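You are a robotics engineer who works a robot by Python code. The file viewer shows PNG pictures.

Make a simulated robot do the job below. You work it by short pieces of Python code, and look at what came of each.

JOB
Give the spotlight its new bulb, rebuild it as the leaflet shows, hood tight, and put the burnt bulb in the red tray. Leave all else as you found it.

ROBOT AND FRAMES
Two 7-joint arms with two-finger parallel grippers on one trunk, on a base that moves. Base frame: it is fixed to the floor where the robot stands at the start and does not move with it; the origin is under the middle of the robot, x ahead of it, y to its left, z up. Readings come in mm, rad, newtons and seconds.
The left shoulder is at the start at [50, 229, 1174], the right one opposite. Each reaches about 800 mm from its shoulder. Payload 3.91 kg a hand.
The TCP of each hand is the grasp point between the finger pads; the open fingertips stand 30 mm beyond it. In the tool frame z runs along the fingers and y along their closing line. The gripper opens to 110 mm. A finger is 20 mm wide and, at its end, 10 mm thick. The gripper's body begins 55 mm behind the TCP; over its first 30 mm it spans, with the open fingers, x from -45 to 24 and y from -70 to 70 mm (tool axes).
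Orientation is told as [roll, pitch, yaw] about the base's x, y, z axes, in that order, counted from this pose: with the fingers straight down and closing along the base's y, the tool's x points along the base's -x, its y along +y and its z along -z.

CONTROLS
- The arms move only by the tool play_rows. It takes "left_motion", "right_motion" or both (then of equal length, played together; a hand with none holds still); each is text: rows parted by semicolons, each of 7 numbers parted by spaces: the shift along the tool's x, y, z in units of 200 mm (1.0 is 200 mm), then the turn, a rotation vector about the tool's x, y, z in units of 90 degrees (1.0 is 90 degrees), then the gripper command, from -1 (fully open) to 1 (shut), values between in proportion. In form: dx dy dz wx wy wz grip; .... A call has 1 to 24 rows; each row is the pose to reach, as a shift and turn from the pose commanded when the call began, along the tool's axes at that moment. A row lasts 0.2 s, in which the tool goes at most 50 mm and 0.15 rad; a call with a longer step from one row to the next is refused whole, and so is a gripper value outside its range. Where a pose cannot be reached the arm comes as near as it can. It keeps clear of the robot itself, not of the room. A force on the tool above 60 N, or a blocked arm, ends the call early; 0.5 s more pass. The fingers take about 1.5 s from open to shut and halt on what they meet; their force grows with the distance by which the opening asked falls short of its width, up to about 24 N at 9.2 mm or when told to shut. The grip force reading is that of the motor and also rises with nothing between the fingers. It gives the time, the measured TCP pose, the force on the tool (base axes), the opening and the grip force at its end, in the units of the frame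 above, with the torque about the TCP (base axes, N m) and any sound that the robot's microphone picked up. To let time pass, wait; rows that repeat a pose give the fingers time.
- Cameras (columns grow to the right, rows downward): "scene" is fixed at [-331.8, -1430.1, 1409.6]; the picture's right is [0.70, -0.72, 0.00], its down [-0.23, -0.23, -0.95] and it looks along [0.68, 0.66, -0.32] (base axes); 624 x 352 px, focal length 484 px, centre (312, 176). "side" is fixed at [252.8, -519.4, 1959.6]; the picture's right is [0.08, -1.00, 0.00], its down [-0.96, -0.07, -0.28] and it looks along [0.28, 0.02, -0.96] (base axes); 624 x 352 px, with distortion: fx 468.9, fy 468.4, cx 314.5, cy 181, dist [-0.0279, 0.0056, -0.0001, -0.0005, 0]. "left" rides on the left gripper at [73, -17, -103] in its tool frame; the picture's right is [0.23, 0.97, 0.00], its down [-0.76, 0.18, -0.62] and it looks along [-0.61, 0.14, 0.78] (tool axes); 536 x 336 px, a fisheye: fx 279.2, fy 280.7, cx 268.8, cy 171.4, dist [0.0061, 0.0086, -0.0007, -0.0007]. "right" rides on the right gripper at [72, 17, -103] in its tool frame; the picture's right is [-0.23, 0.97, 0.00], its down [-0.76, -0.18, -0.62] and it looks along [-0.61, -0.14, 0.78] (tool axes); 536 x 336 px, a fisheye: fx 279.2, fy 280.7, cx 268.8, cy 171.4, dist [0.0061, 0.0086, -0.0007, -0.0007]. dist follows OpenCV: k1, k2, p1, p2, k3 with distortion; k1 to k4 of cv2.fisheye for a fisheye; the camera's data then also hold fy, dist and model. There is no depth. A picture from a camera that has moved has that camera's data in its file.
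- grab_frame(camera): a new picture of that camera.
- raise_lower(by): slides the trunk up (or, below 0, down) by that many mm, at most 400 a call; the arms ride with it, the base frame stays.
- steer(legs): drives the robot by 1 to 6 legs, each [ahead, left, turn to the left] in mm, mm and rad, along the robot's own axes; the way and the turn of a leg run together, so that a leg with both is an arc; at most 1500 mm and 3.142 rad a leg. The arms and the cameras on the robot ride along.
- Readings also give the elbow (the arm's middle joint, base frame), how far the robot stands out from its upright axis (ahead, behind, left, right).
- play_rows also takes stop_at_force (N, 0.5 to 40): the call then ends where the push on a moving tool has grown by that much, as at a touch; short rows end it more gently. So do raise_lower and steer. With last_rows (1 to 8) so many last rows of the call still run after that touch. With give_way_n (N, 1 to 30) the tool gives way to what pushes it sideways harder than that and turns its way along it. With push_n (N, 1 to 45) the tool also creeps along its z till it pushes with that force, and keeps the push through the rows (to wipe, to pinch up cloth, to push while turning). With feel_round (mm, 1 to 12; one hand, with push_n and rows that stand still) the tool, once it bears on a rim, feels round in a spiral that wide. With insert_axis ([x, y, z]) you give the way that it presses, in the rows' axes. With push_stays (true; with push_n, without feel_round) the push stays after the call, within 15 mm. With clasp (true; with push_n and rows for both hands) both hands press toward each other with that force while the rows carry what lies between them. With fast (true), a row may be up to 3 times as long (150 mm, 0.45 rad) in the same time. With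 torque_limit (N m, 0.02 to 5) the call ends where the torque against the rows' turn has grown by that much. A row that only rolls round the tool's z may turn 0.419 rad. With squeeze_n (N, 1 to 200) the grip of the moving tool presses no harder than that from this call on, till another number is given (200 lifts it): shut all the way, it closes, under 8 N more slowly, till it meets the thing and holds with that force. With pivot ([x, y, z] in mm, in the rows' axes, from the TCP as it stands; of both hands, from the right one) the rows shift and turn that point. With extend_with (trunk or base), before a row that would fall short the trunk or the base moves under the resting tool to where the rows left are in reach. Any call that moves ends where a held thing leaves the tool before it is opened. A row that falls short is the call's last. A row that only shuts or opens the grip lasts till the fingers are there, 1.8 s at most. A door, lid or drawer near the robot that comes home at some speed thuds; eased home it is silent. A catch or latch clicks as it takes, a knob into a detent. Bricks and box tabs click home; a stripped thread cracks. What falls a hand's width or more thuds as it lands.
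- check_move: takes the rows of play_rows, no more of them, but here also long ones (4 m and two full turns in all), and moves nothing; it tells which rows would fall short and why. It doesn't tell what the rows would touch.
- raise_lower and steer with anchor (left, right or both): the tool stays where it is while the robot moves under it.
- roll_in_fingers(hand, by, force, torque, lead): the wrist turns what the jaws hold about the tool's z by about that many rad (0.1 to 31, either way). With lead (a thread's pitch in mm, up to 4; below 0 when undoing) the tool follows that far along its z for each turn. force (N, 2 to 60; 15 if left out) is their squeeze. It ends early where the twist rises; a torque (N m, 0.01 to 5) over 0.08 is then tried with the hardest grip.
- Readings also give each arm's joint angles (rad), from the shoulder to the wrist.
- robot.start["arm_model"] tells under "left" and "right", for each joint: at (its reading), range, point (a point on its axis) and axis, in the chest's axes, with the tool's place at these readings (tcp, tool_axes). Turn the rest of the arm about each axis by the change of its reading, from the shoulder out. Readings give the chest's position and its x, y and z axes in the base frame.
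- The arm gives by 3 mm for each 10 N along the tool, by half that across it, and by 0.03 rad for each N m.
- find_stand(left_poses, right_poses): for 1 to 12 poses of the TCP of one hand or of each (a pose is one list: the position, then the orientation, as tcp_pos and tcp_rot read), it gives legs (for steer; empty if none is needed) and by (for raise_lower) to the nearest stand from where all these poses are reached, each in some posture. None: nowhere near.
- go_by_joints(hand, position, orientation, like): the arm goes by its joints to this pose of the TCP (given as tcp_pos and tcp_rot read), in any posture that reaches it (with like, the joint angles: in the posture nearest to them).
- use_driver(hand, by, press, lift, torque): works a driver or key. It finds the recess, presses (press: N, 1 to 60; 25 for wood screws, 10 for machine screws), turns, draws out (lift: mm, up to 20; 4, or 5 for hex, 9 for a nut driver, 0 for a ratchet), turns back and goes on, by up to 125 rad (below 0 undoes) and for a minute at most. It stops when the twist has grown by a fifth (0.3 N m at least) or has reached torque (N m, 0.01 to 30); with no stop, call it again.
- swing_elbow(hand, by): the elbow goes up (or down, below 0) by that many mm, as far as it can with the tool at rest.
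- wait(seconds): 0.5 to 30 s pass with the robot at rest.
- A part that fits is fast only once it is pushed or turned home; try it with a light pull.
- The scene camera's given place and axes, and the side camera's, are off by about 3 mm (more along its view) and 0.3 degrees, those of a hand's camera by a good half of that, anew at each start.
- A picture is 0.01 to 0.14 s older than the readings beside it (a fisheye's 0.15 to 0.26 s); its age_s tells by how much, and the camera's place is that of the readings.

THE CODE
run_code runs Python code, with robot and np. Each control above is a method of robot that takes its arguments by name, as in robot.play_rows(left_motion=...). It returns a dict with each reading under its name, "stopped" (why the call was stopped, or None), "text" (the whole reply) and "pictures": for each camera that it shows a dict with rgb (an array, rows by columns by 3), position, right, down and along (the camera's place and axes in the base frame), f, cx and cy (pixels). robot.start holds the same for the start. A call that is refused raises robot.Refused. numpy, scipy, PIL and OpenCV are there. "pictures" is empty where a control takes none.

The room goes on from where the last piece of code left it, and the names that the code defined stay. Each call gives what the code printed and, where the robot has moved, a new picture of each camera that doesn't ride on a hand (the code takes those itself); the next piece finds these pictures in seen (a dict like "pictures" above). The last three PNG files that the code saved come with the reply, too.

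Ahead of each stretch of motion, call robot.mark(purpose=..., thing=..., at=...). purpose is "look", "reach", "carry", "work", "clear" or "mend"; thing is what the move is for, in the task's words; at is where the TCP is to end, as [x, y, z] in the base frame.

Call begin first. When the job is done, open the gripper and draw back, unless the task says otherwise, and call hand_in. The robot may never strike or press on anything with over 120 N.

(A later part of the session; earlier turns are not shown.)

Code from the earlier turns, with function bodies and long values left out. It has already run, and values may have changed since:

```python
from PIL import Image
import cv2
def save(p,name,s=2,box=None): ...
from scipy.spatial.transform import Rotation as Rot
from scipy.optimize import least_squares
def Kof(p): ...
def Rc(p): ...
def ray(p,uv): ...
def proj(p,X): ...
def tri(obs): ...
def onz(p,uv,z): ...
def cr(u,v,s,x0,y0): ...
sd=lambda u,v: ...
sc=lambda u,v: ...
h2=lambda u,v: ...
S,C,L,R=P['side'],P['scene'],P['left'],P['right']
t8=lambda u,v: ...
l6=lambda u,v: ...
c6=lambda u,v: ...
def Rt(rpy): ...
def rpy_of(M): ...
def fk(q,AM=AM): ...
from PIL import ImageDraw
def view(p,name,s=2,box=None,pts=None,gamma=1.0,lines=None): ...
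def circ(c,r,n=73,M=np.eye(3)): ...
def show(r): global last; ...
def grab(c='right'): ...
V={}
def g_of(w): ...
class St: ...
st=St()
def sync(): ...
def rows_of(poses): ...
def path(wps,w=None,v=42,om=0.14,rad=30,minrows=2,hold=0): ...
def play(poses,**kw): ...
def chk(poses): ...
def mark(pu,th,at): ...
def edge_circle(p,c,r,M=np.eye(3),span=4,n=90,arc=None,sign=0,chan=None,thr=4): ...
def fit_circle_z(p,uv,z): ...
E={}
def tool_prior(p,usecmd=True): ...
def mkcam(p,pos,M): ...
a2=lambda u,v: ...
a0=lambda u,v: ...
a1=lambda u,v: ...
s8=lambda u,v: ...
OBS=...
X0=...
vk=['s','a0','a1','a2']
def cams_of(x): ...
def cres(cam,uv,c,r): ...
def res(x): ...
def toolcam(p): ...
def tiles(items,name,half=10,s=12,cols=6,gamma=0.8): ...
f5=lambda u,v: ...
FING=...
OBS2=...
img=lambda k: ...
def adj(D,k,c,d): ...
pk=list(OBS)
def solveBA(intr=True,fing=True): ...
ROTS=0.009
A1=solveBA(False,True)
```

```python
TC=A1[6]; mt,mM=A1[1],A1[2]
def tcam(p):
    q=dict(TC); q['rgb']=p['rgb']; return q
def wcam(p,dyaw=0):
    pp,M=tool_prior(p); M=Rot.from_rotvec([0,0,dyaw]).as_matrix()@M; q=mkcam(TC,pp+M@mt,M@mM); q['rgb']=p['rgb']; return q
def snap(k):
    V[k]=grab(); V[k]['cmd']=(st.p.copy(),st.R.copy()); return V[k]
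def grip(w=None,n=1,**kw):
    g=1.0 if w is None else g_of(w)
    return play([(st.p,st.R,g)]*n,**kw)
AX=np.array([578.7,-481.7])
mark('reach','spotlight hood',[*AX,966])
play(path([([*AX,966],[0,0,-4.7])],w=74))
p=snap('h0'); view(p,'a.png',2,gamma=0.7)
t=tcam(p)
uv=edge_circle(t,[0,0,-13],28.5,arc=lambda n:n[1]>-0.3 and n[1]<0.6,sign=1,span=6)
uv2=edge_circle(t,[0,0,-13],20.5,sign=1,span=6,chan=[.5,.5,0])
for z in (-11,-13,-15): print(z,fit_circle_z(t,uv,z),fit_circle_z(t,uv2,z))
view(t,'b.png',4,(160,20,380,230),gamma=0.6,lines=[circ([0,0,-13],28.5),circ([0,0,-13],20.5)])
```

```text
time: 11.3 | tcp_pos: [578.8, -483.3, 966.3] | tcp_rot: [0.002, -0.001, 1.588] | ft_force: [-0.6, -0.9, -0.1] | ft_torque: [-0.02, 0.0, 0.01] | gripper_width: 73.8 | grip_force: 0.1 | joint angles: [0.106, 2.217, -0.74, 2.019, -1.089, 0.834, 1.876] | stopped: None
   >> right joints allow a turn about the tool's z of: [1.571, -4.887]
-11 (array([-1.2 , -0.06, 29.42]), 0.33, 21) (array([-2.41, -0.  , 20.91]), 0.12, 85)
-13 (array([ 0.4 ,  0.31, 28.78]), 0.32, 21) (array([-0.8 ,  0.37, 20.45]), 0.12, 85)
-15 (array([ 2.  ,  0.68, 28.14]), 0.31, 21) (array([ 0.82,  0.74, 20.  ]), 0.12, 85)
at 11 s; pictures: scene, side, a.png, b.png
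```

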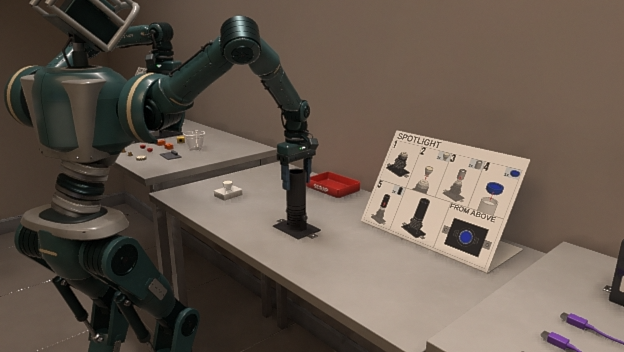

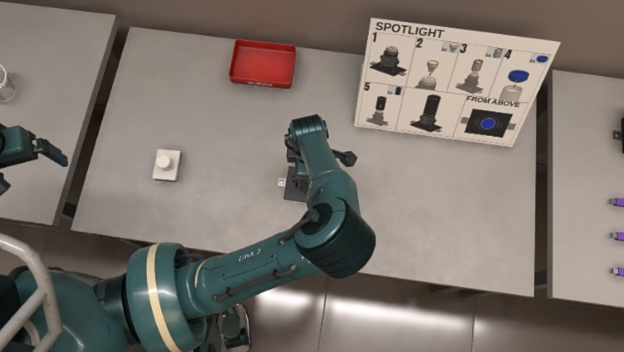

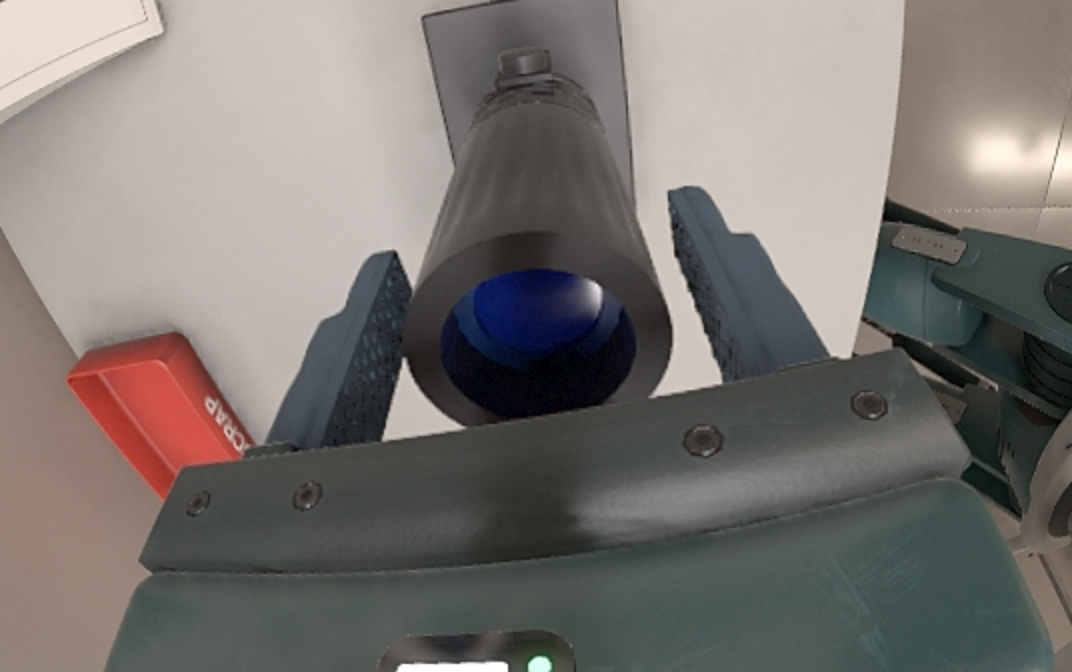

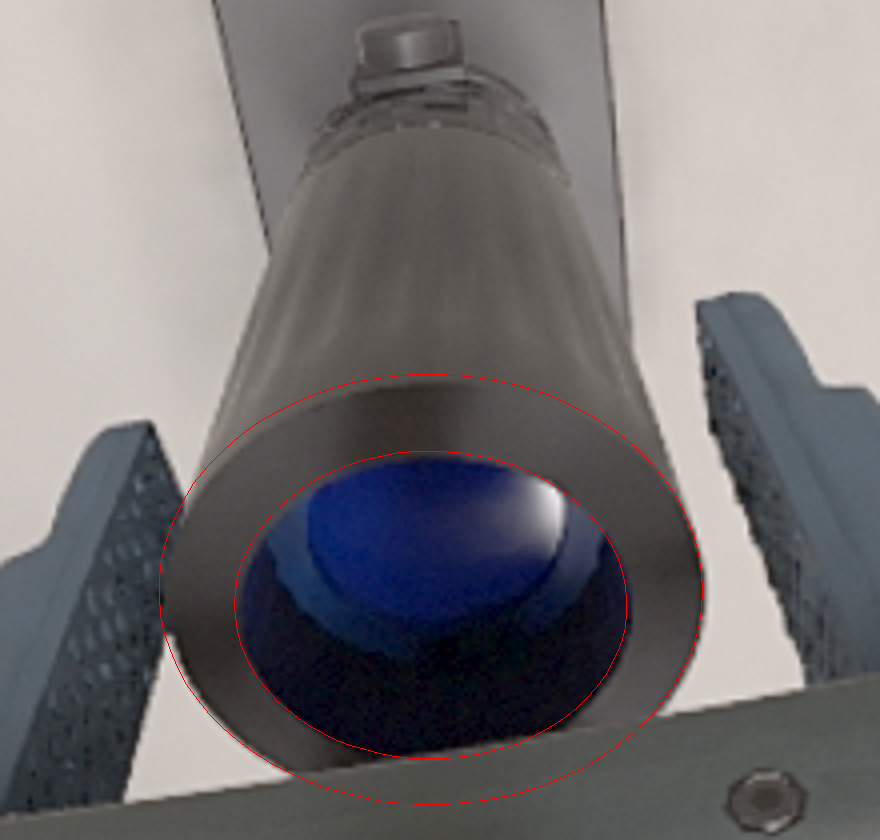

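```python
def roll(by,dz=0,g=None,pre=None,step=0.36,hold=0,dxy=(0,0),post=None,**kw):
    """roll about tool z by 'by' rad while shifting dz along tool z"""
    g=st.g if g is None else g
    n=max(2,int(np.ceil(abs(by)/step+0.9))); sp=np.ones(n); sp[0]=.5; sp[-1]=.5; u=np.cumsum(sp)/sp.sum()
    d=st.R.T@np.array([dxy[0],dxy[1],0.])+[0,0,dz]
    fmt=lambda a,gg:f'{d[0]*a/200:.6f} {d[1]*a/200:.6f} {d[2]*a/200:.6f} 0 0 {by*a/(np.pi/2):.5f} {gg:.4f}'
    rows=([fmt(0,pre)] if pre is not None else [])+[fmt(a,g) for a in u]+[fmt(1,g)]*hold+([fmt(1,post)] if post is not None else [])
    r=show(robot.play_rows(right_motion='; '.join(rows),**kw))
    st.p=st.p+st.R@d; st.R=st.R@Rot.from_rotvec([0,0,by]).as_matrix(); st.g=g if post is None else post
    if r['stopped'] or 'push_n' in kw: sync()
    return r
mark('work','spotlight hood',[*AX,967])
roll(-1.6,dz=-0.7,g=1,pre=1,torque_limit=2.5)
p=snap('h1'); view(p,'a.png',2,gamma=0.7)
def hoodfit(p,z0=-13,c0=(0,0)):
    t=tcam(p); c=np.array([*c0,z0],float)
    for it in range(3):
        uv=edge_circle(t,c,20.5,sign=1,span=6 if it==0 else 2.5,chan=[.5,.5,0],thr=2,arc=lambda n:n[1]<0.85)
        s=least_squares(lambda a:cres(t,uv,a,20.5),c,loss='soft_l1',f_scale=0.3); c=s.x
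    return c.round(2),round(float(np.median(abs(s.fun))),2),len(uv)
print(hoodfit(V['h0']),hoodfit(p))
```

```text
time: 13.7 | tcp_pos: [578.5, -481.3, 967.3] | tcp_rot: [0.005, -0.002, -3.098] | ft_force: [1.8, 2.8, 0.0] | ft_torque: [-0.01, 0.04, -0.04] | gripper_width: 57.7 | grip_force: 24.2 | joint angles: [0.325, 2.089, -0.801, 2.023, -1.258, 1.007, 0.377] | stopped: None
   >> right joints allow a turn about the tool's z of: [3.316, -3.316]
(array([ -0.78,   0.42, -13.14]), 0.13, 63) (array([ -1.1 ,   0.03, -13.3 ]), 0.21, 53)
at 14 s; pictures: scene, side, a.png
```

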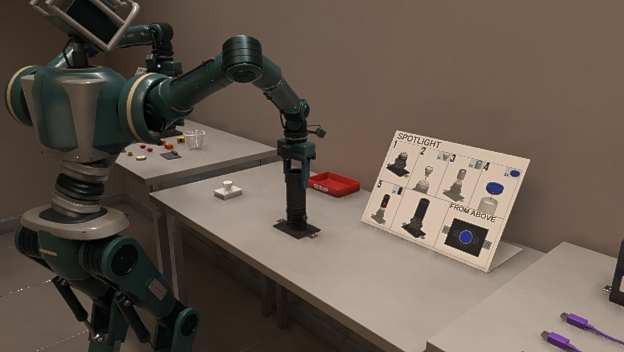

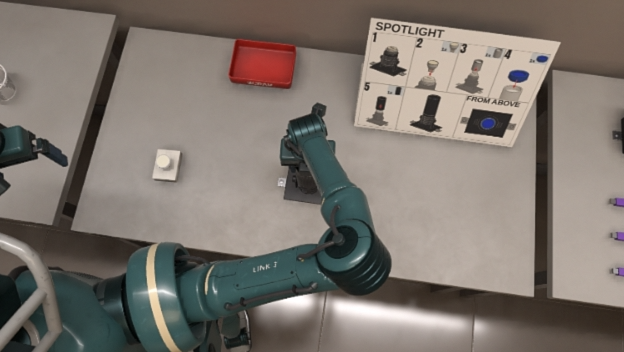

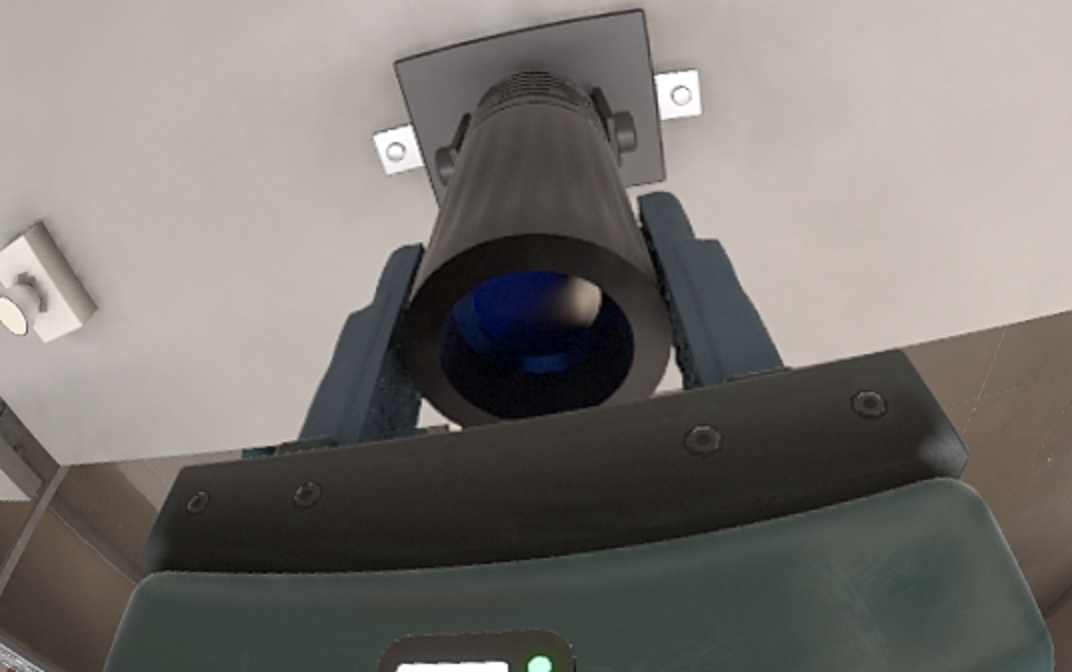

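```python
roll(-3.0,dz=-2.8,dxy=(-1.0,0.7),torque_limit=1.5)
p=snap('h2'); view(p,'a.png',2,gamma=0.7); print(hoodfit(p),st.p)
```

```text
time: 16.0 | tcp_pos: [576.4, -481.8, 968.9] | tcp_rot: [0.004, -0.002, -0.094] | ft_force: [-3.3, 0.2, -1.2] | ft_torque: [0.03, -0.08, -0.04] | gripper_width: 57.7 | grip_force: 24.1 | joint angles: [0.579, 2.004, -0.935, 2.032, -1.361, 1.143, -2.587] | stopped: None
   >> right joints allow a turn about the tool's z of: [6.283, -0.349]
(array([ -1.  ,   0.1 , -13.41]), 0.23, 63) [ 577.7 -481.   969.5]
at 16 s; pictures: scene, side, a.png
```

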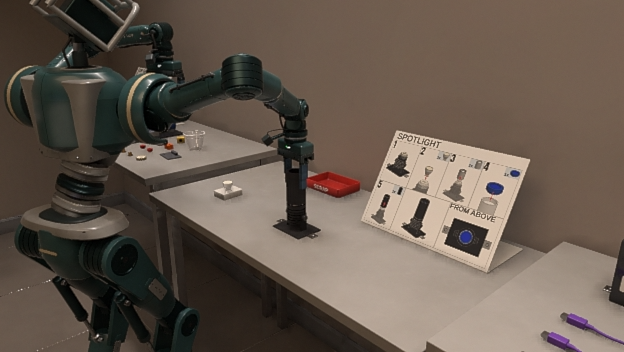

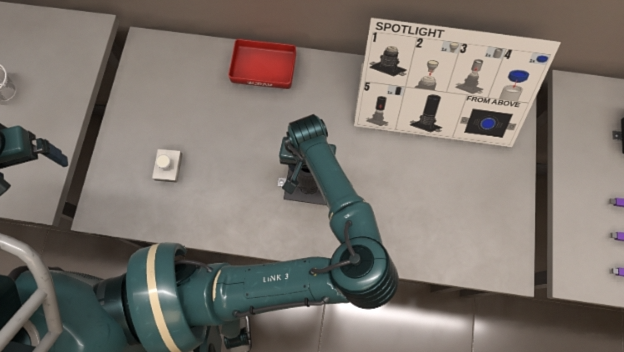

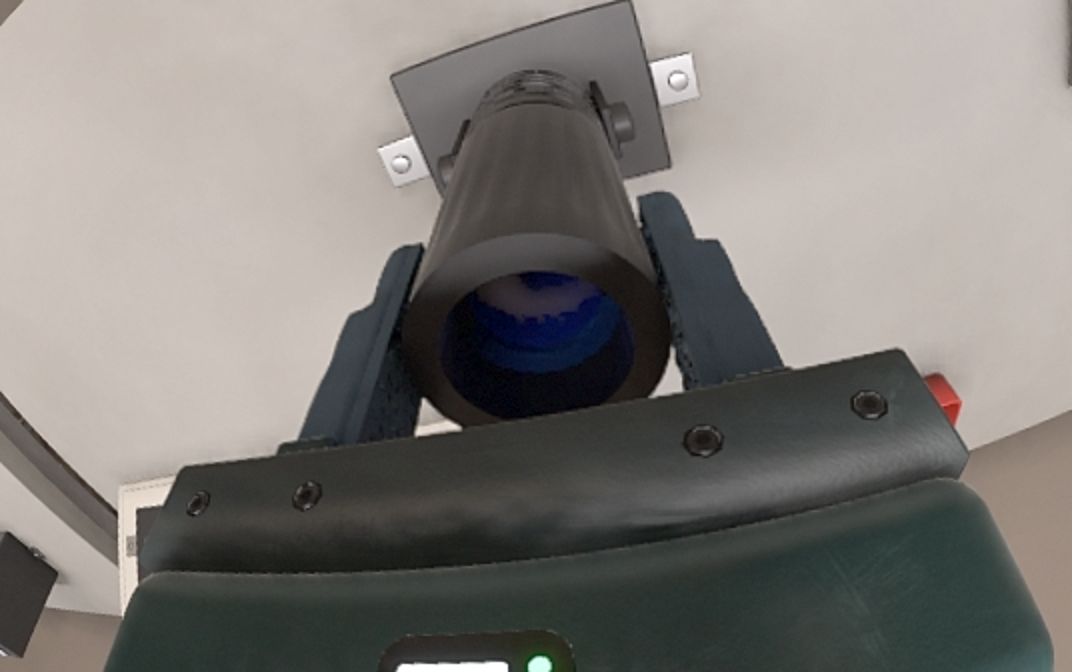

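```python
def lin(d,n=2,hold=0,w=None,**kw):
    g=st.g if w is None else g_of(w)
    ps=[(st.p+np.array(d,float)*(i+1)/n,st.R,g) for i in range(n)]
    return play(ps+[ps[-1]]*hold,**kw)
mark('work','spotlight hood',st.p+[0,0,3])
keep=st.p.copy(),st.R.copy()
lin([0,0,3],n=2,stop_at_force=6)
p=snap('h3'); print(hoodfit(p),st.p)
```

```text
time: 17.2 | tcp_pos: [576.3, -481.8, 968.9] | tcp_rot: [0.004, -0.002, -0.096] | ft_force: [-0.5, 0.9, -0.4] | ft_torque: [0.03, 0.03, 0.07] | gripper_width: 57.7 | grip_force: 23.8 | joint angles: [0.579, 2.005, -0.935, 2.033, -1.361, 1.14, -2.585] | stopped: stopped in row 2 (right hand): the force on the tool changed by as much as was asked; the commanded pose now lies on the row's line, as far along as the tool got
   >> right joints allow a turn about the tool's z of: [6.283, -0.349]
   >> stopped in row 2 (right hand): the force on the tool changed by as much as was asked; the commanded pose now lies on the row's line, as far along as the tool got
(array([ -0.98,   0.09, -13.46]), 0.26, 62) [ 576.3 -481.8  968.9]
at 17 s; pictures: scene, side
```

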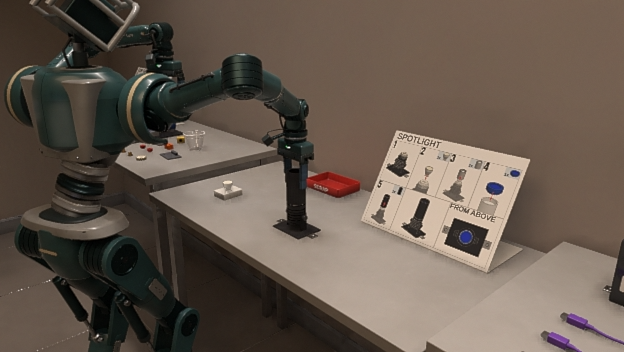

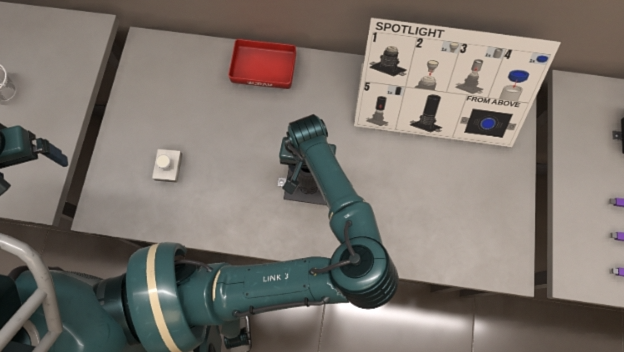

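```python
st.p=np.array([577.1,-481.1,969.1]); st.R=keep[1]
AX=np.array([578.2,-481.0])
mark('work','spotlight hood',[*AX,974])
roll(5.1,g=g_of(68),pre=g_of(68),dxy=AX-st.p[:2],step=0.41)
p=snap('h4'); print(hoodfit(p),st.p)
roll(-2.6,dz=-2.9,g=1,pre=1,torque_limit=1.5)
p=snap('h5'); print(hoodfit(p),st.p); view(p,'a.png',2,gamma=0.7)
```

```text
time: 20.9 | tcp_pos: [578.5, -480.7, 968.5] | tcp_rot: [-0.004, 0.002, 1.079] | ft_force: [0.2, 0.4, -0.3] | ft_torque: [-0.01, -0.01, 0.02] | gripper_width: 67.7 | grip_force: 0.0 | joint angles: [-0.037, 2.328, -0.719, 2.028, -0.93, 0.71, 2.286] | stopped: None
   >> right joints allow a turn about the tool's z of: [1.047, -5.411]
(array([  0.69,   0.45, -13.61]), 0.22, 69) [ 578.2 -481.   969.1]
time: 23.5 | tcp_pos: [577.8, -481.4, 969.1] | tcp_rot: [-0.001, 0.001, -2.597] | ft_force: [-0.5, 2.1, -7.1] | ft_torque: [0.02, -0.05, -0.02] | gripper_width: 56.6 | grip_force: 23.3 | joint angles: [0.37, 2.084, -0.824, 2.03, -1.267, 1.026, -0.12] | stopped: None
   >> right joints allow a turn about the tool's z of: [3.665, -2.793]
(array([  0.8 ,   0.02, -13.47]), 0.14, 65) [ 578.2 -481.   972. ]
at 23 s; pictures: scene, side, a.png
```

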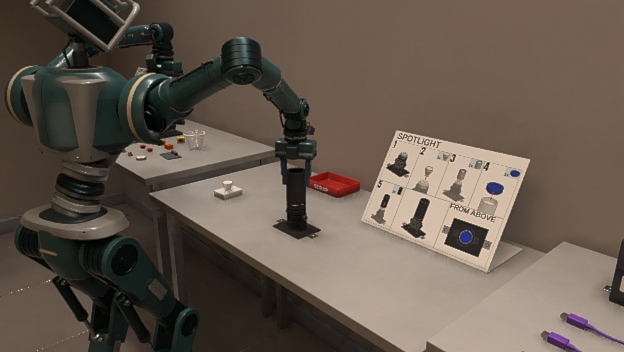

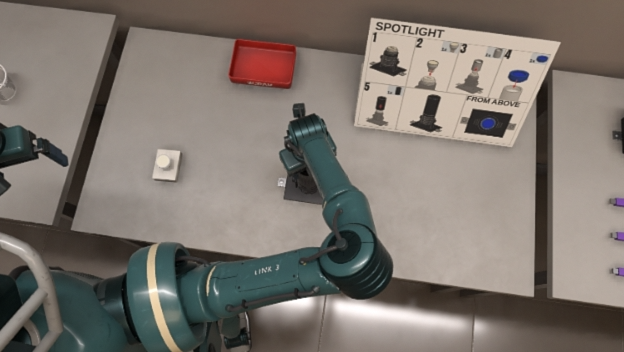

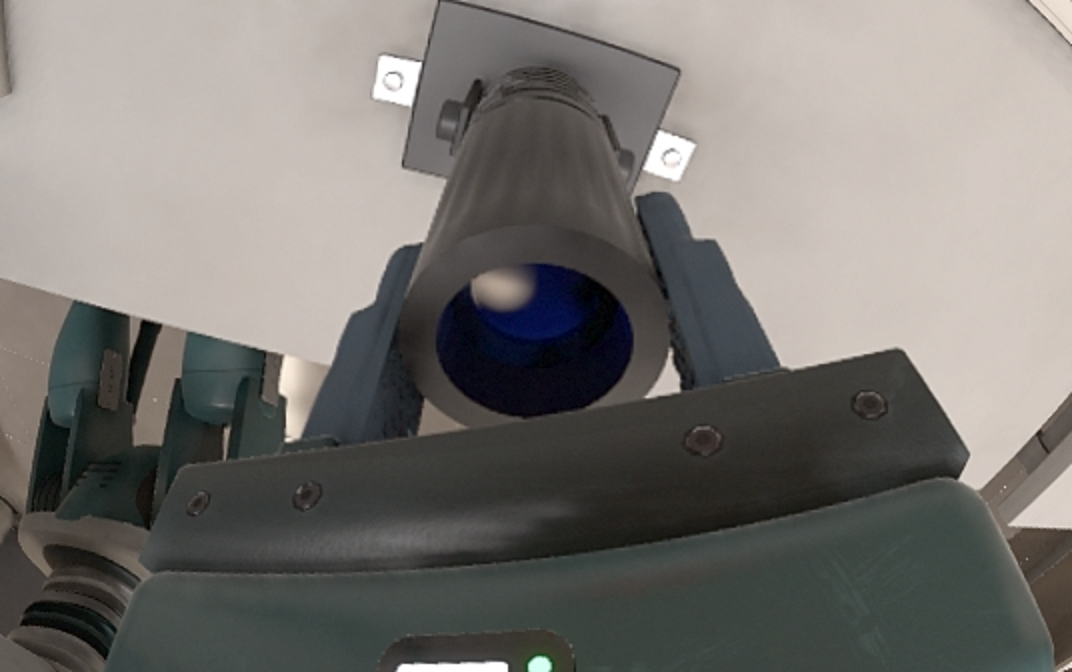

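```python
roll(-2.55,dz=-0.9,dxy=(0.7,0.2),torque_limit=1.5)
p=snap('h6'); print(hoodfit(p),st.p); view(p,'a.png',2,gamma=0.7)
```

```text
time: 25.4 | tcp_pos: [577.7, -482.1, 969.9] | tcp_rot: [-0.001, 0.004, -0.049] | ft_force: [-3.0, 0.5, -7.0] | ft_torque: [0.03, -0.06, -0.04] | gripper_width: 56.6 | grip_force: 23.4 | joint angles: [0.578, 2.0, -0.922, 2.028, -1.361, 1.159, -2.63] | stopped: None
   >> right joints allow a turn about the tool's z of: [6.283, -0.349]
(array([  0.79,   0.02, -13.57]), 0.19, 61) [ 578.9 -480.8  972.9]
at 25 s; pictures: scene, side, a.png
```

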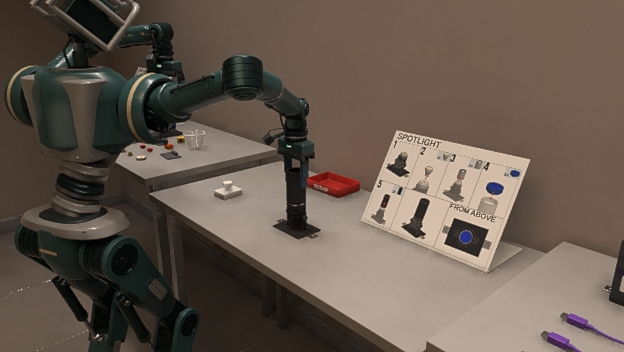

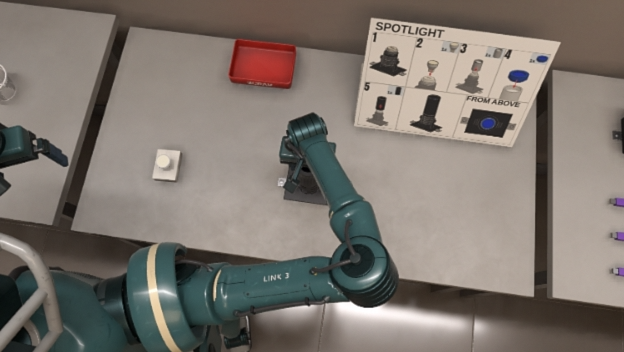

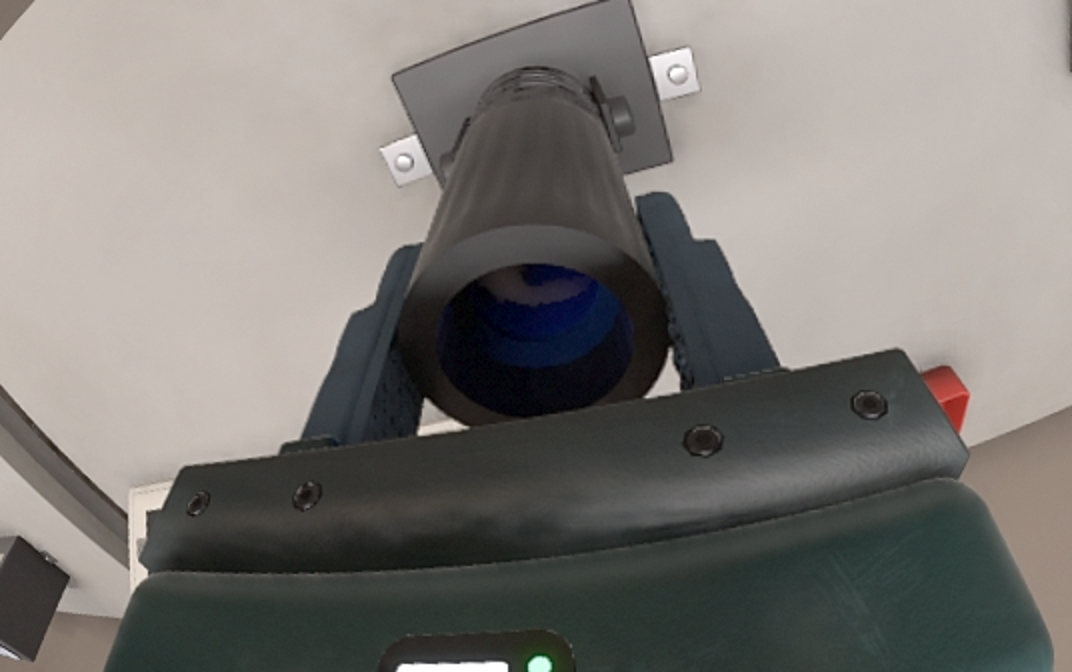

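```python
AX=np.array([578.1,-481.0])
mark('work','spotlight hood',[*AX,975])
roll(5.15,dz=1.5,g=g_of(68),pre=g_of(68),dxy=AX-st.p[:2],step=0.41)
p=snap('h7'); print(hoodfit(p),st.p)
roll(-2.6,dz=-2.4,g=1,pre=1,torque_limit=1.5)
p=snap('h8'); print(hoodfit(p),st.p); undone=9.75+2.6
if last['right_ft_force'][2]<-3:
    roll(-2.55,dz=-0.9,torque_limit=1.5); undone+=2.55
    p=snap('h9'); print(hoodfit(p),st.p)
print(undone); view(p,'a.png',2,gamma=0.7)
```

```text
time: 29.9 | tcp_pos: [577.3, -480.7, 969.9] | tcp_rot: [0.001, 0.005, 1.079] | ft_force: [0.1, 0.7, -0.4] | ft_torque: [-0.02, 0.02, 0.0] | gripper_width: 68.5 | grip_force: 0.0 | joint angles: [-0.042, 2.344, -0.717, 2.032, -0.908, 0.71, 2.271] | stopped: None
   >> right joints allow a turn about the tool's z of: [1.047, -5.411]
(array([  0.83,  -0.73, -12.76]), 0.2, 69) [ 578.1 -481.   971.4]
time: 32.5 | tcp_pos: [578.1, -481.8, 972.9] | tcp_rot: [-0.001, 0.003, -2.602] | ft_force: [-0.6, 0.3, -1.6] | ft_torque: [-0.01, -0.03, -0.02] | gripper_width: 56.2 | grip_force: 23.8 | joint angles: [0.37, 2.089, -0.817, 2.03, -1.26, 1.03, -0.12] | stopped: None
   >> right joints allow a turn about the tool's z of: [3.665, -2.793]
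(array([  0.56,   0.04, -12.75]), 0.12, 65) [ 578.1 -481.   973.8]
12.35
at 32 s; pictures: scene, side, a.png
```

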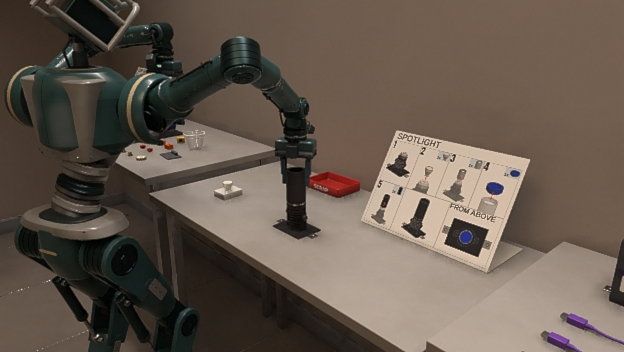

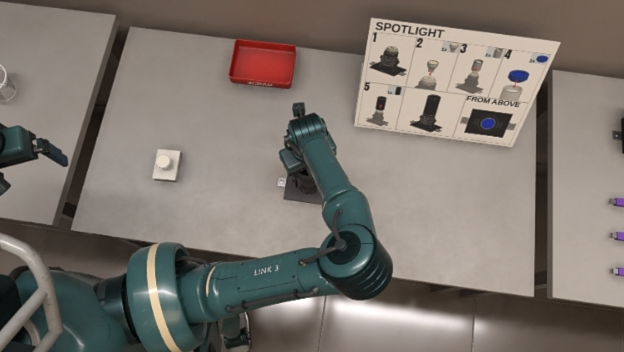

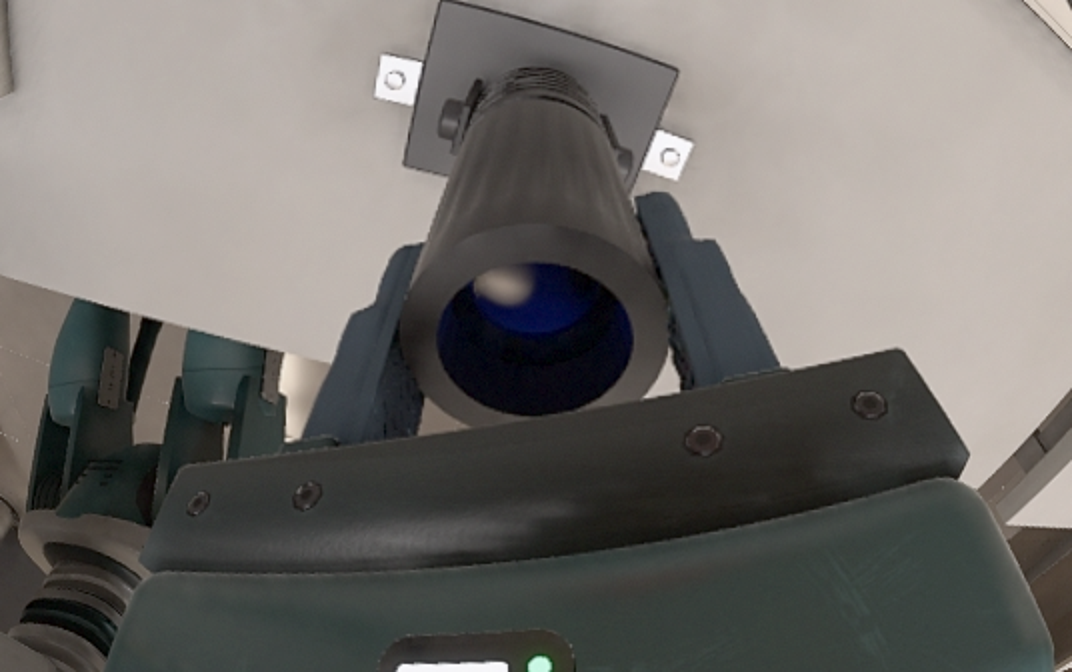

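```python
HOFF=(st.p.copy(),st.R.copy())
mark('carry','spotlight hood',st.p+[0,0,100])
r=lin([0,0,12],n=3,stop_at_force=6)
p=snap('h9'); print(hoodfit(p),st.p)
if not r['stopped']:
    play(path([(HOFF[0]+[0,0,100],None)],v=20))
    p=snap('h10'); print(hoodfit(p),st.p)
view(p,'a.png',2,gamma=0.7)
c=robot.grab_frame(camera='scene')['pictures']['scene']; view(c,'b.png',7,(255,100,340,245),gamma=0.7)
```

```text
time: 33.4 | tcp_pos: [578.1, -481.8, 972.9] | tcp_rot: [-0.003, 0.003, -2.602] | ft_force: [-1.4, 1.9, 0.3] | ft_torque: [0.07, 0.04, 0.05] | gripper_width: 56.2 | grip_force: 23.9 | joint angles: [0.368, 2.089, -0.817, 2.03, -1.258, 1.03, -0.119] | stopped: stopped in row 2 (right hand): the force on the tool changed by as much as was asked; the commanded pose now lies on the row's line, as far along as the tool got
   >> right joints allow a turn about the tool's z of: [3.665, -2.793]
   >> stopped in row 2 (right hand): the force on the tool changed by as much as was asked; the commanded pose now lies on the row's line, as far along as the tool got
(array([  0.51,   0.02, -12.67]), 0.2, 67) [ 578.1 -481.8  972.9]
at 33 s; pictures: scene, side, a.png, b.png
```

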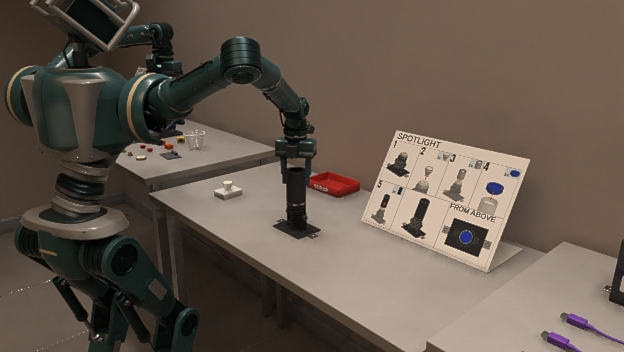

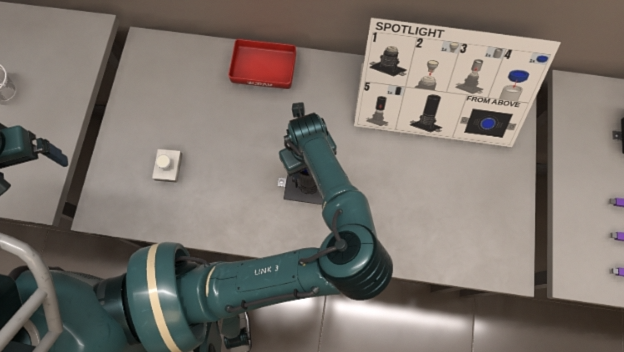

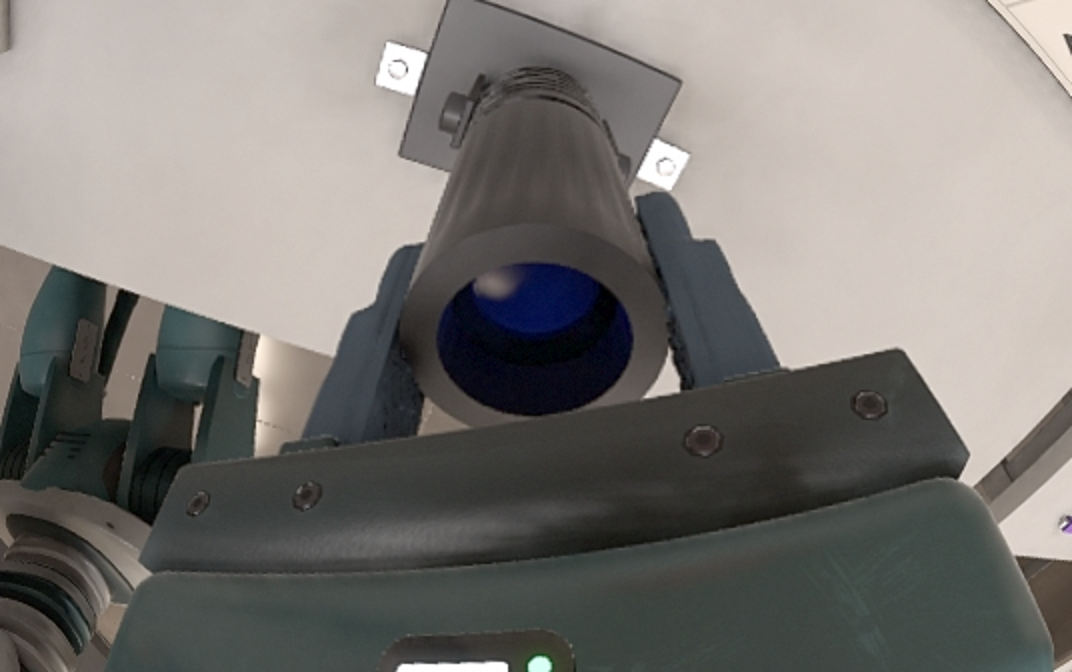

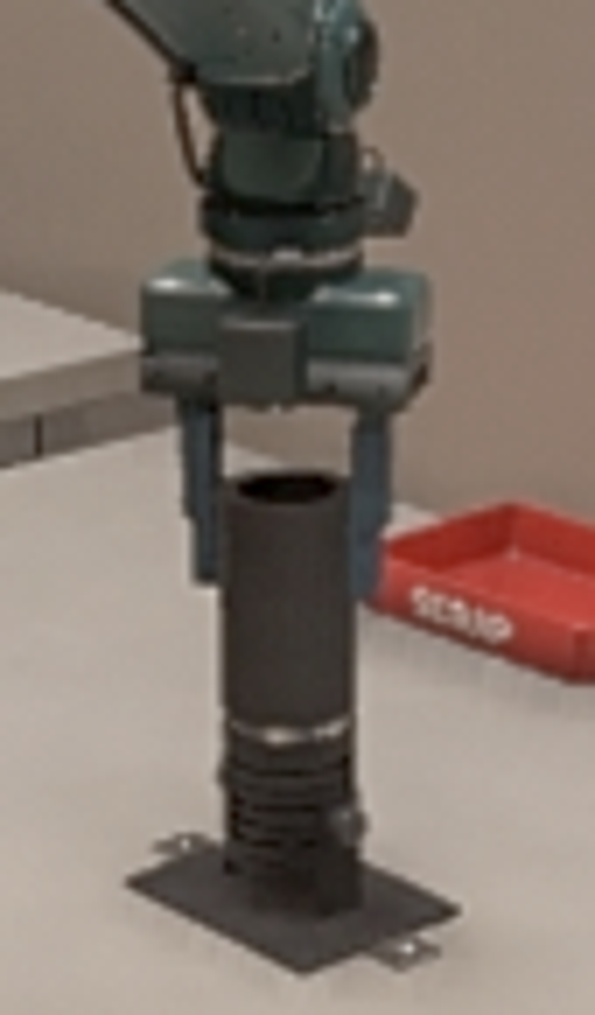

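```python
st.p=np.array([578.1,-481.1,973.2]); st.R=HOFF[1]
mark('work','spotlight hood',[*AX,977])
roll(-2.55,dz=-3.6,torque_limit=1.5,hold=1); undone+=2.55
p=snap('h10'); print(hoodfit(p),st.p,undone)
c=robot.grab_frame(camera='scene')['pictures']['scene']; view(c,'b.png',7,(255,140,340,245),gamma=0.7)
```

```text
time: 35.5 | tcp_pos: [577.5, -481.8, 973.4] | tcp_rot: [-0.001, 0.002, -0.053] | ft_force: [-0.7, 0.9, -6.3] | ft_torque: [-0.01, -0.01, -0.02] | gripper_width: 56.2 | grip_force: 23.8 | joint angles: [0.586, 2.004, -0.92, 2.028, -1.354, 1.169, -2.632] | stopped: None
   >> right joints allow a turn about the tool's z of: [6.283, -0.349]
(array([  0.46,  -0.  , -12.69]), 0.31, 69) [ 578.1 -481.1  976.8] 14.899999999999999
at 35 s; pictures: scene, side, b.png
```

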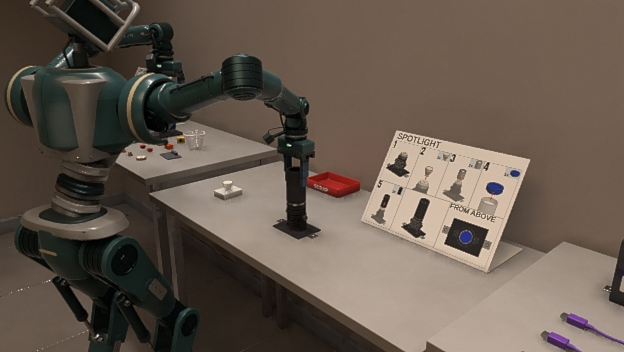

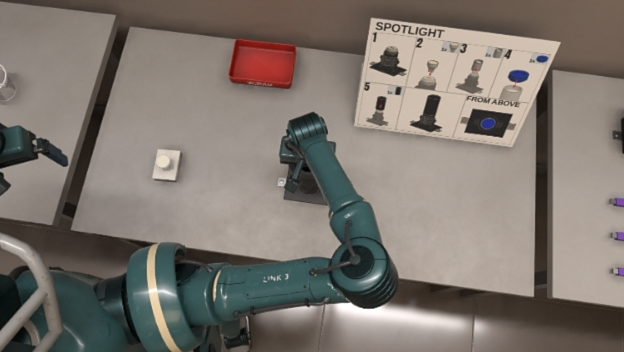

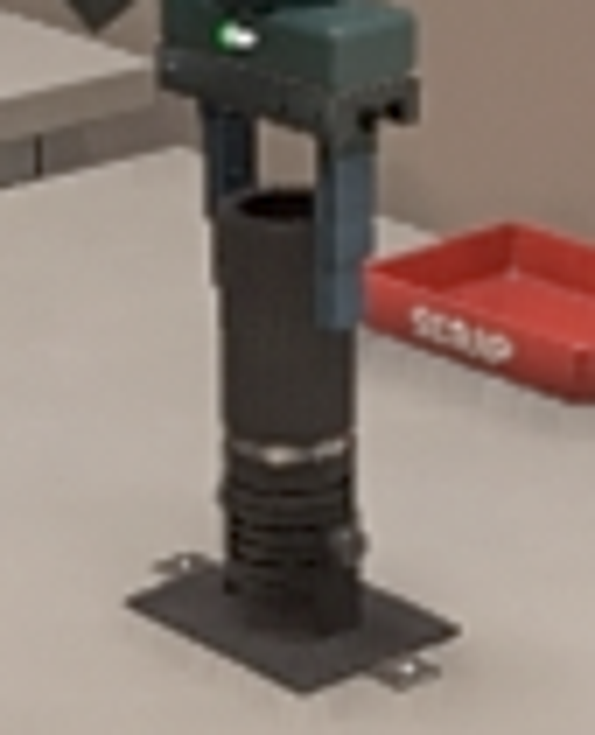

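```python
mark('work','spotlight hood',[*AX,980])
roll(5.15,dz=1.8,g=g_of(68),pre=g_of(68),dxy=AX-st.p[:2],step=0.41)
p=snap('h11'); print(hoodfit(p),st.p)
roll(-2.6,dz=-3.7,g=1,pre=1,torque_limit=1.5); undone+=2.6
p=snap('h12'); print(hoodfit(p),st.p)
if last['right_ft_force'][2]<-2.5:
    roll(-2.55,dz=-1.3,torque_limit=1.5); undone+=2.55
    p=snap('h13'); print(hoodfit(p),st.p)
print(undone)
c=robot.grab_frame(camera='scene')['pictures']['scene']; view(c,'b.png',7,(255,140,340,245),gamma=0.7)
```

```text
time: 39.6 | tcp_pos: [578.0, -480.8, 973.3] | tcp_rot: [-0.002, 0.0, 1.082] | ft_force: [0.2, 0.5, -0.5] | ft_torque: [-0.01, 0.02, -0.01] | gripper_width: 68.4 | grip_force: 0.1 | joint angles: [-0.059, 2.367, -0.719, 2.03, -0.864, 0.691, 2.236] | stopped: None
   >> right joints allow a turn about the tool's z of: [1.047, -5.411]
(array([  1.1 ,  -0.59, -11.91]), 0.13, 69) [ 578.1 -481.   975. ]
time: 42.2 | tcp_pos: [576.6, -482.2, 975.2] | tcp_rot: [-0.001, -0.002, -2.597] | ft_force: [-3.0, -1.3, -5.5] | ft_torque: [0.0, -0.07, -0.05] | gripper_width: 57.1 | grip_force: 24.1 | joint angles: [0.365, 2.098, -0.812, 2.03, -1.25, 1.033, -0.129] | stopped: None
   >> right joints allow a turn about the tool's z of: [3.665, -2.793]
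(array([  1.33,   0.04, -12.6 ]), 0.19, 69) [ 578.1 -481.   978.7]
time: 44.2 | tcp_pos: [577.8, -480.6, 978.1] | tcp_rot: [-0.006, 0.003, -0.045] | ft_force: [-1.4, -0.9, -1.0] | ft_torque: [0.01, 0.02, 0.01] | gripper_width: 57.1 | grip_force: 24.1 | joint angles: [0.588, 2.007, -0.908, 2.03, -1.353, 1.182, -2.634] | stopped: None
   >> right joints allow a turn about the tool's z of: [6.283, -0.349]
(array([  1.31,   0.03, -12.69]), 0.22, 61) [ 578.1 -481.   980. ]
20.05
at 44 s; pictures: scene, side, b.png
```

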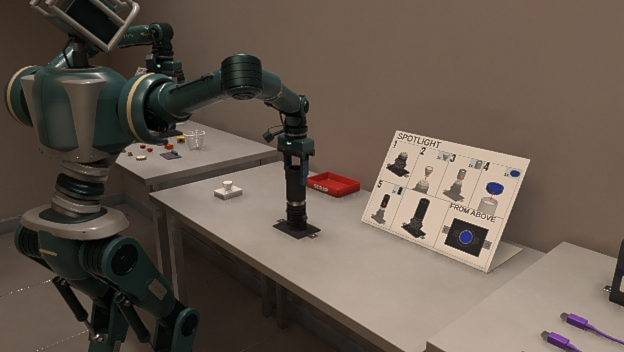

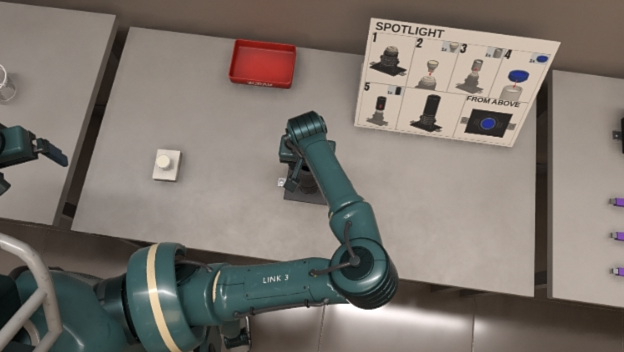

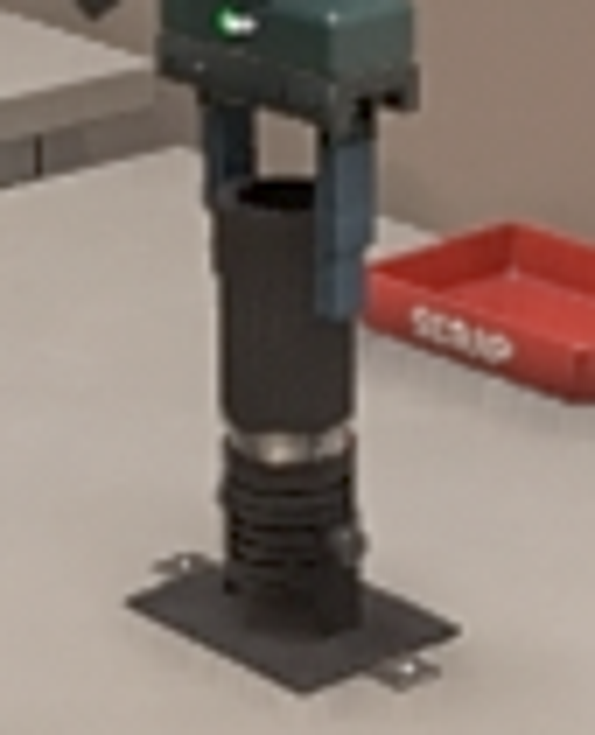

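```python
st.p=np.array([577.7,-481.2,978.4])
HOFF=(st.p.copy(),st.R.copy())
mark('carry','spotlight hood',st.p+[0,0,95])
r=lin([0,0,12],n=3,stop_at_force=6)
if not r['stopped']:
    play(path([(HOFF[0]+[0,0,95],None)],v=18))
p=snap('h14'); print(hoodfit(p),st.p)
view(p,'a.png',2,gamma=0.7)
c=robot.grab_frame(camera='scene')['pictures']['scene']; view(c,'b.png',7,(255,100,340,245),gamma=0.7); V['c_h14']=c
```

```text
time: 45.2 | tcp_pos: [578.3, -480.1, 990.5] | tcp_rot: [-0.003, 0.0, -0.048] | ft_force: [0.6, -0.9, -1.0] | ft_torque: [-0.01, 0.03, 0.03] | gripper_width: 57.1 | grip_force: 23.5 | joint angles: [0.599, 2.023, -0.883, 2.03, -1.33, 1.211, -2.639] | stopped: None
   >> right joints allow a turn about the tool's z of: [6.109, -0.349]
time: 47.1 | tcp_pos: [577.7, -480.9, 1073.6] | tcp_rot: [-0.003, 0.002, -0.048] | ft_force: [-0.5, -0.3, -1.6] | ft_torque: [0.02, 0.01, 0.01] | gripper_width: 57.1 | grip_force: 23.7 | joint angles: [0.644, 2.089, -0.689, 1.984, -1.19, 1.433, -2.683] | stopped: None
   >> right joints allow a turn about the tool's z of: [6.109, -0.349]
(array([  1.4 ,   0.08, -12.83]), 0.21, 58) [ 577.7 -481.2 1073.4]
at 47 s; pictures: scene, side, a.png, b.png
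```

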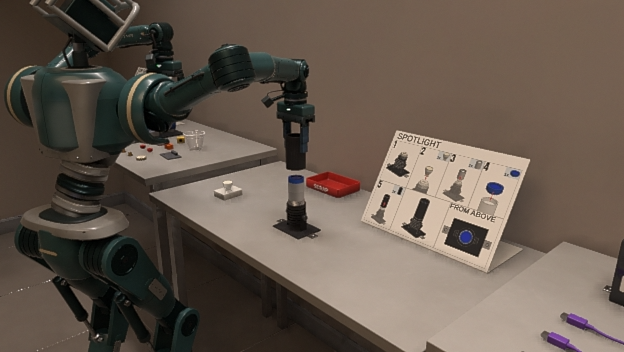

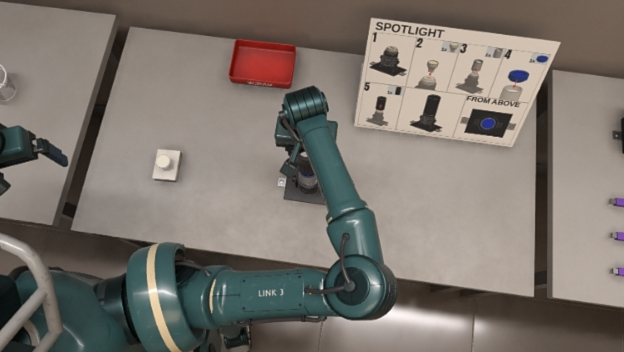

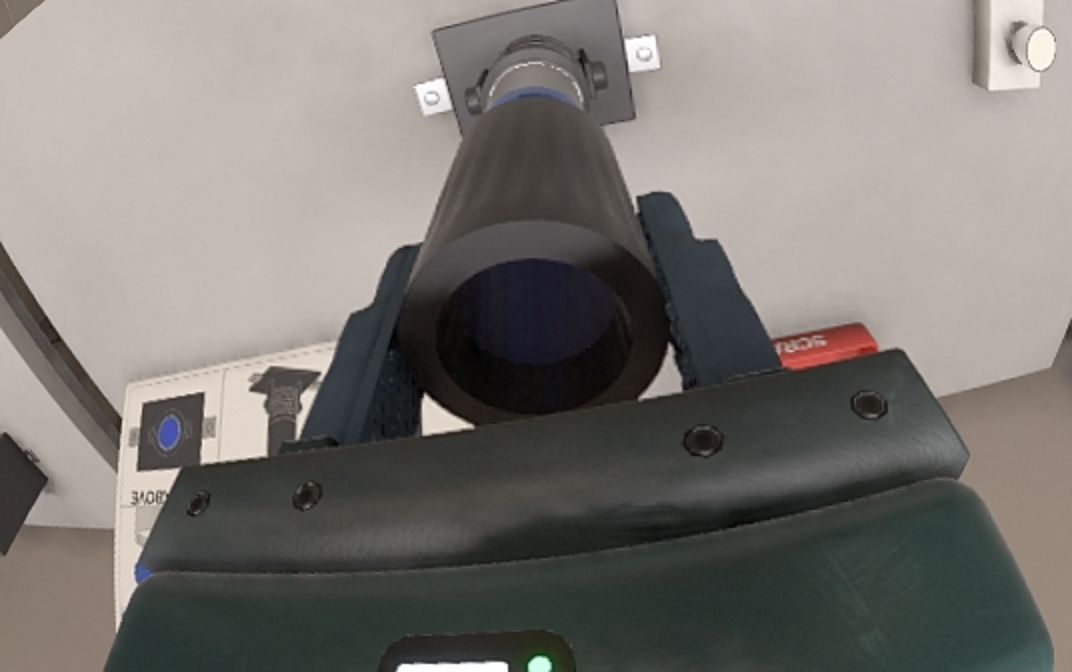

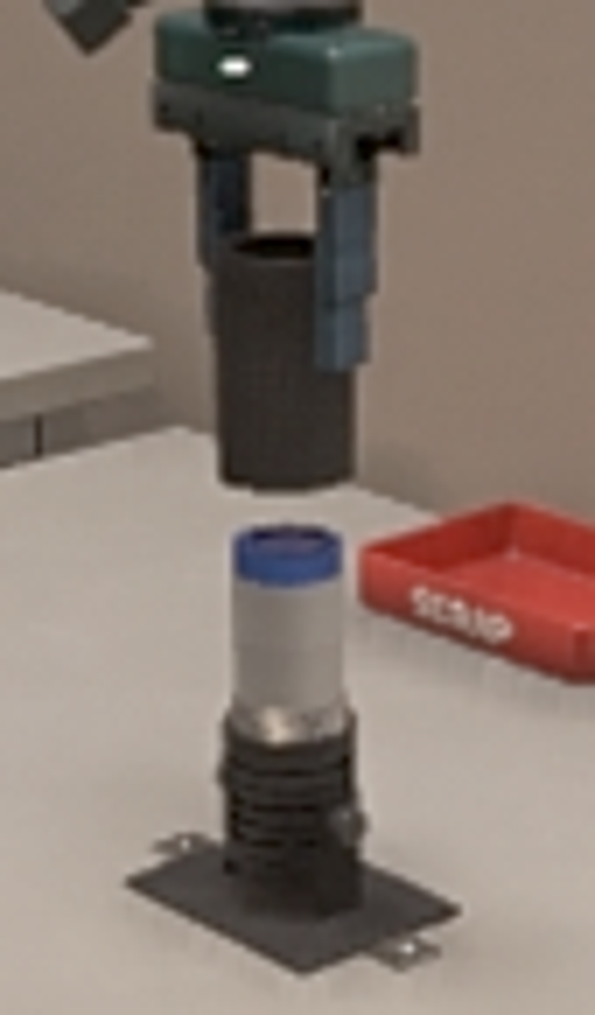

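```python
CC=dict(A1[0]['C']); SS=dict(A1[0]['S'])
def scene():
    q=dict(CC); q['rgb']=robot.grab_frame(camera='scene')['pictures']['scene']['rgb']; return q
def side():
    q=dict(SS); q['rgb']=robot.grab_frame(camera='side')['pictures']['side']['rgb']; return q
def zat(cam,uv,xy):
    o,d=ray(cam,uv); t=(np.array(xy)-o[:2])@d[:2]/(d[:2]@d[:2]); return (o+d*t).round(1)
c7=lambda u,v:cr(u,v,7,255,100)
AX=np.array([578.1,-481.3]); e=np.array([0.69,0.72])
print('hood top',zat(CC,c7(287,248),AX),'hood bottom',zat(CC,c7(287,492),AX-28.5*e))
print('lens top',zat(CC,c7(288,540),AX),'lens/tube',zat(CC,c7(288,588),AX-22*e),'tube bottom',zat(CC,c7(288,712),AX-23*e),'neck bottom',zat(CC,c7(288,742),AX-26*e))
print('widths',np.linalg.norm(zat(CC,c7(233,560),AX)-zat(CC,c7(344,560),AX)),np.linalg.norm(zat(CC,c7(219,450),AX)-zat(CC,c7(356,450),AX)))
t=tcam(V['h14'])
for z in (80,83,86): 
    uv=edge_circle(t,[1.4,0,z],28.5,arc=lambda n:n[1]<-0.5,sign=1,span=3); print(z,fit_circle_z(t,uv,z))
view(t,'a.png',8,(205,0,335,80),gamma=0.7,lines=[circ([1.4,0,83],28.5)])
```

```text
hood top [ 579.4 -482.5 1083.8] hood bottom [ 558.9 -502.2  990.9]
lens top [ 578.7 -481.9  960.9] lens/tube [ 563.4 -497.6  947.9] tube bottom [ 562.3 -497.9  894.3] neck bottom [ 560.1 -500.   882.2]
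widths 45.476367489059605 55.58965731141002
80 (array([ 3.96,  0.87, 26.45]), 0.41, 24)
83 (array([ 2.26,  0.88, 27.45]), 0.39, 24)
86 (array([ 3.97,  0.59, 25.43]), 0.33, 25)
at 47 s; pictures: a.png
```

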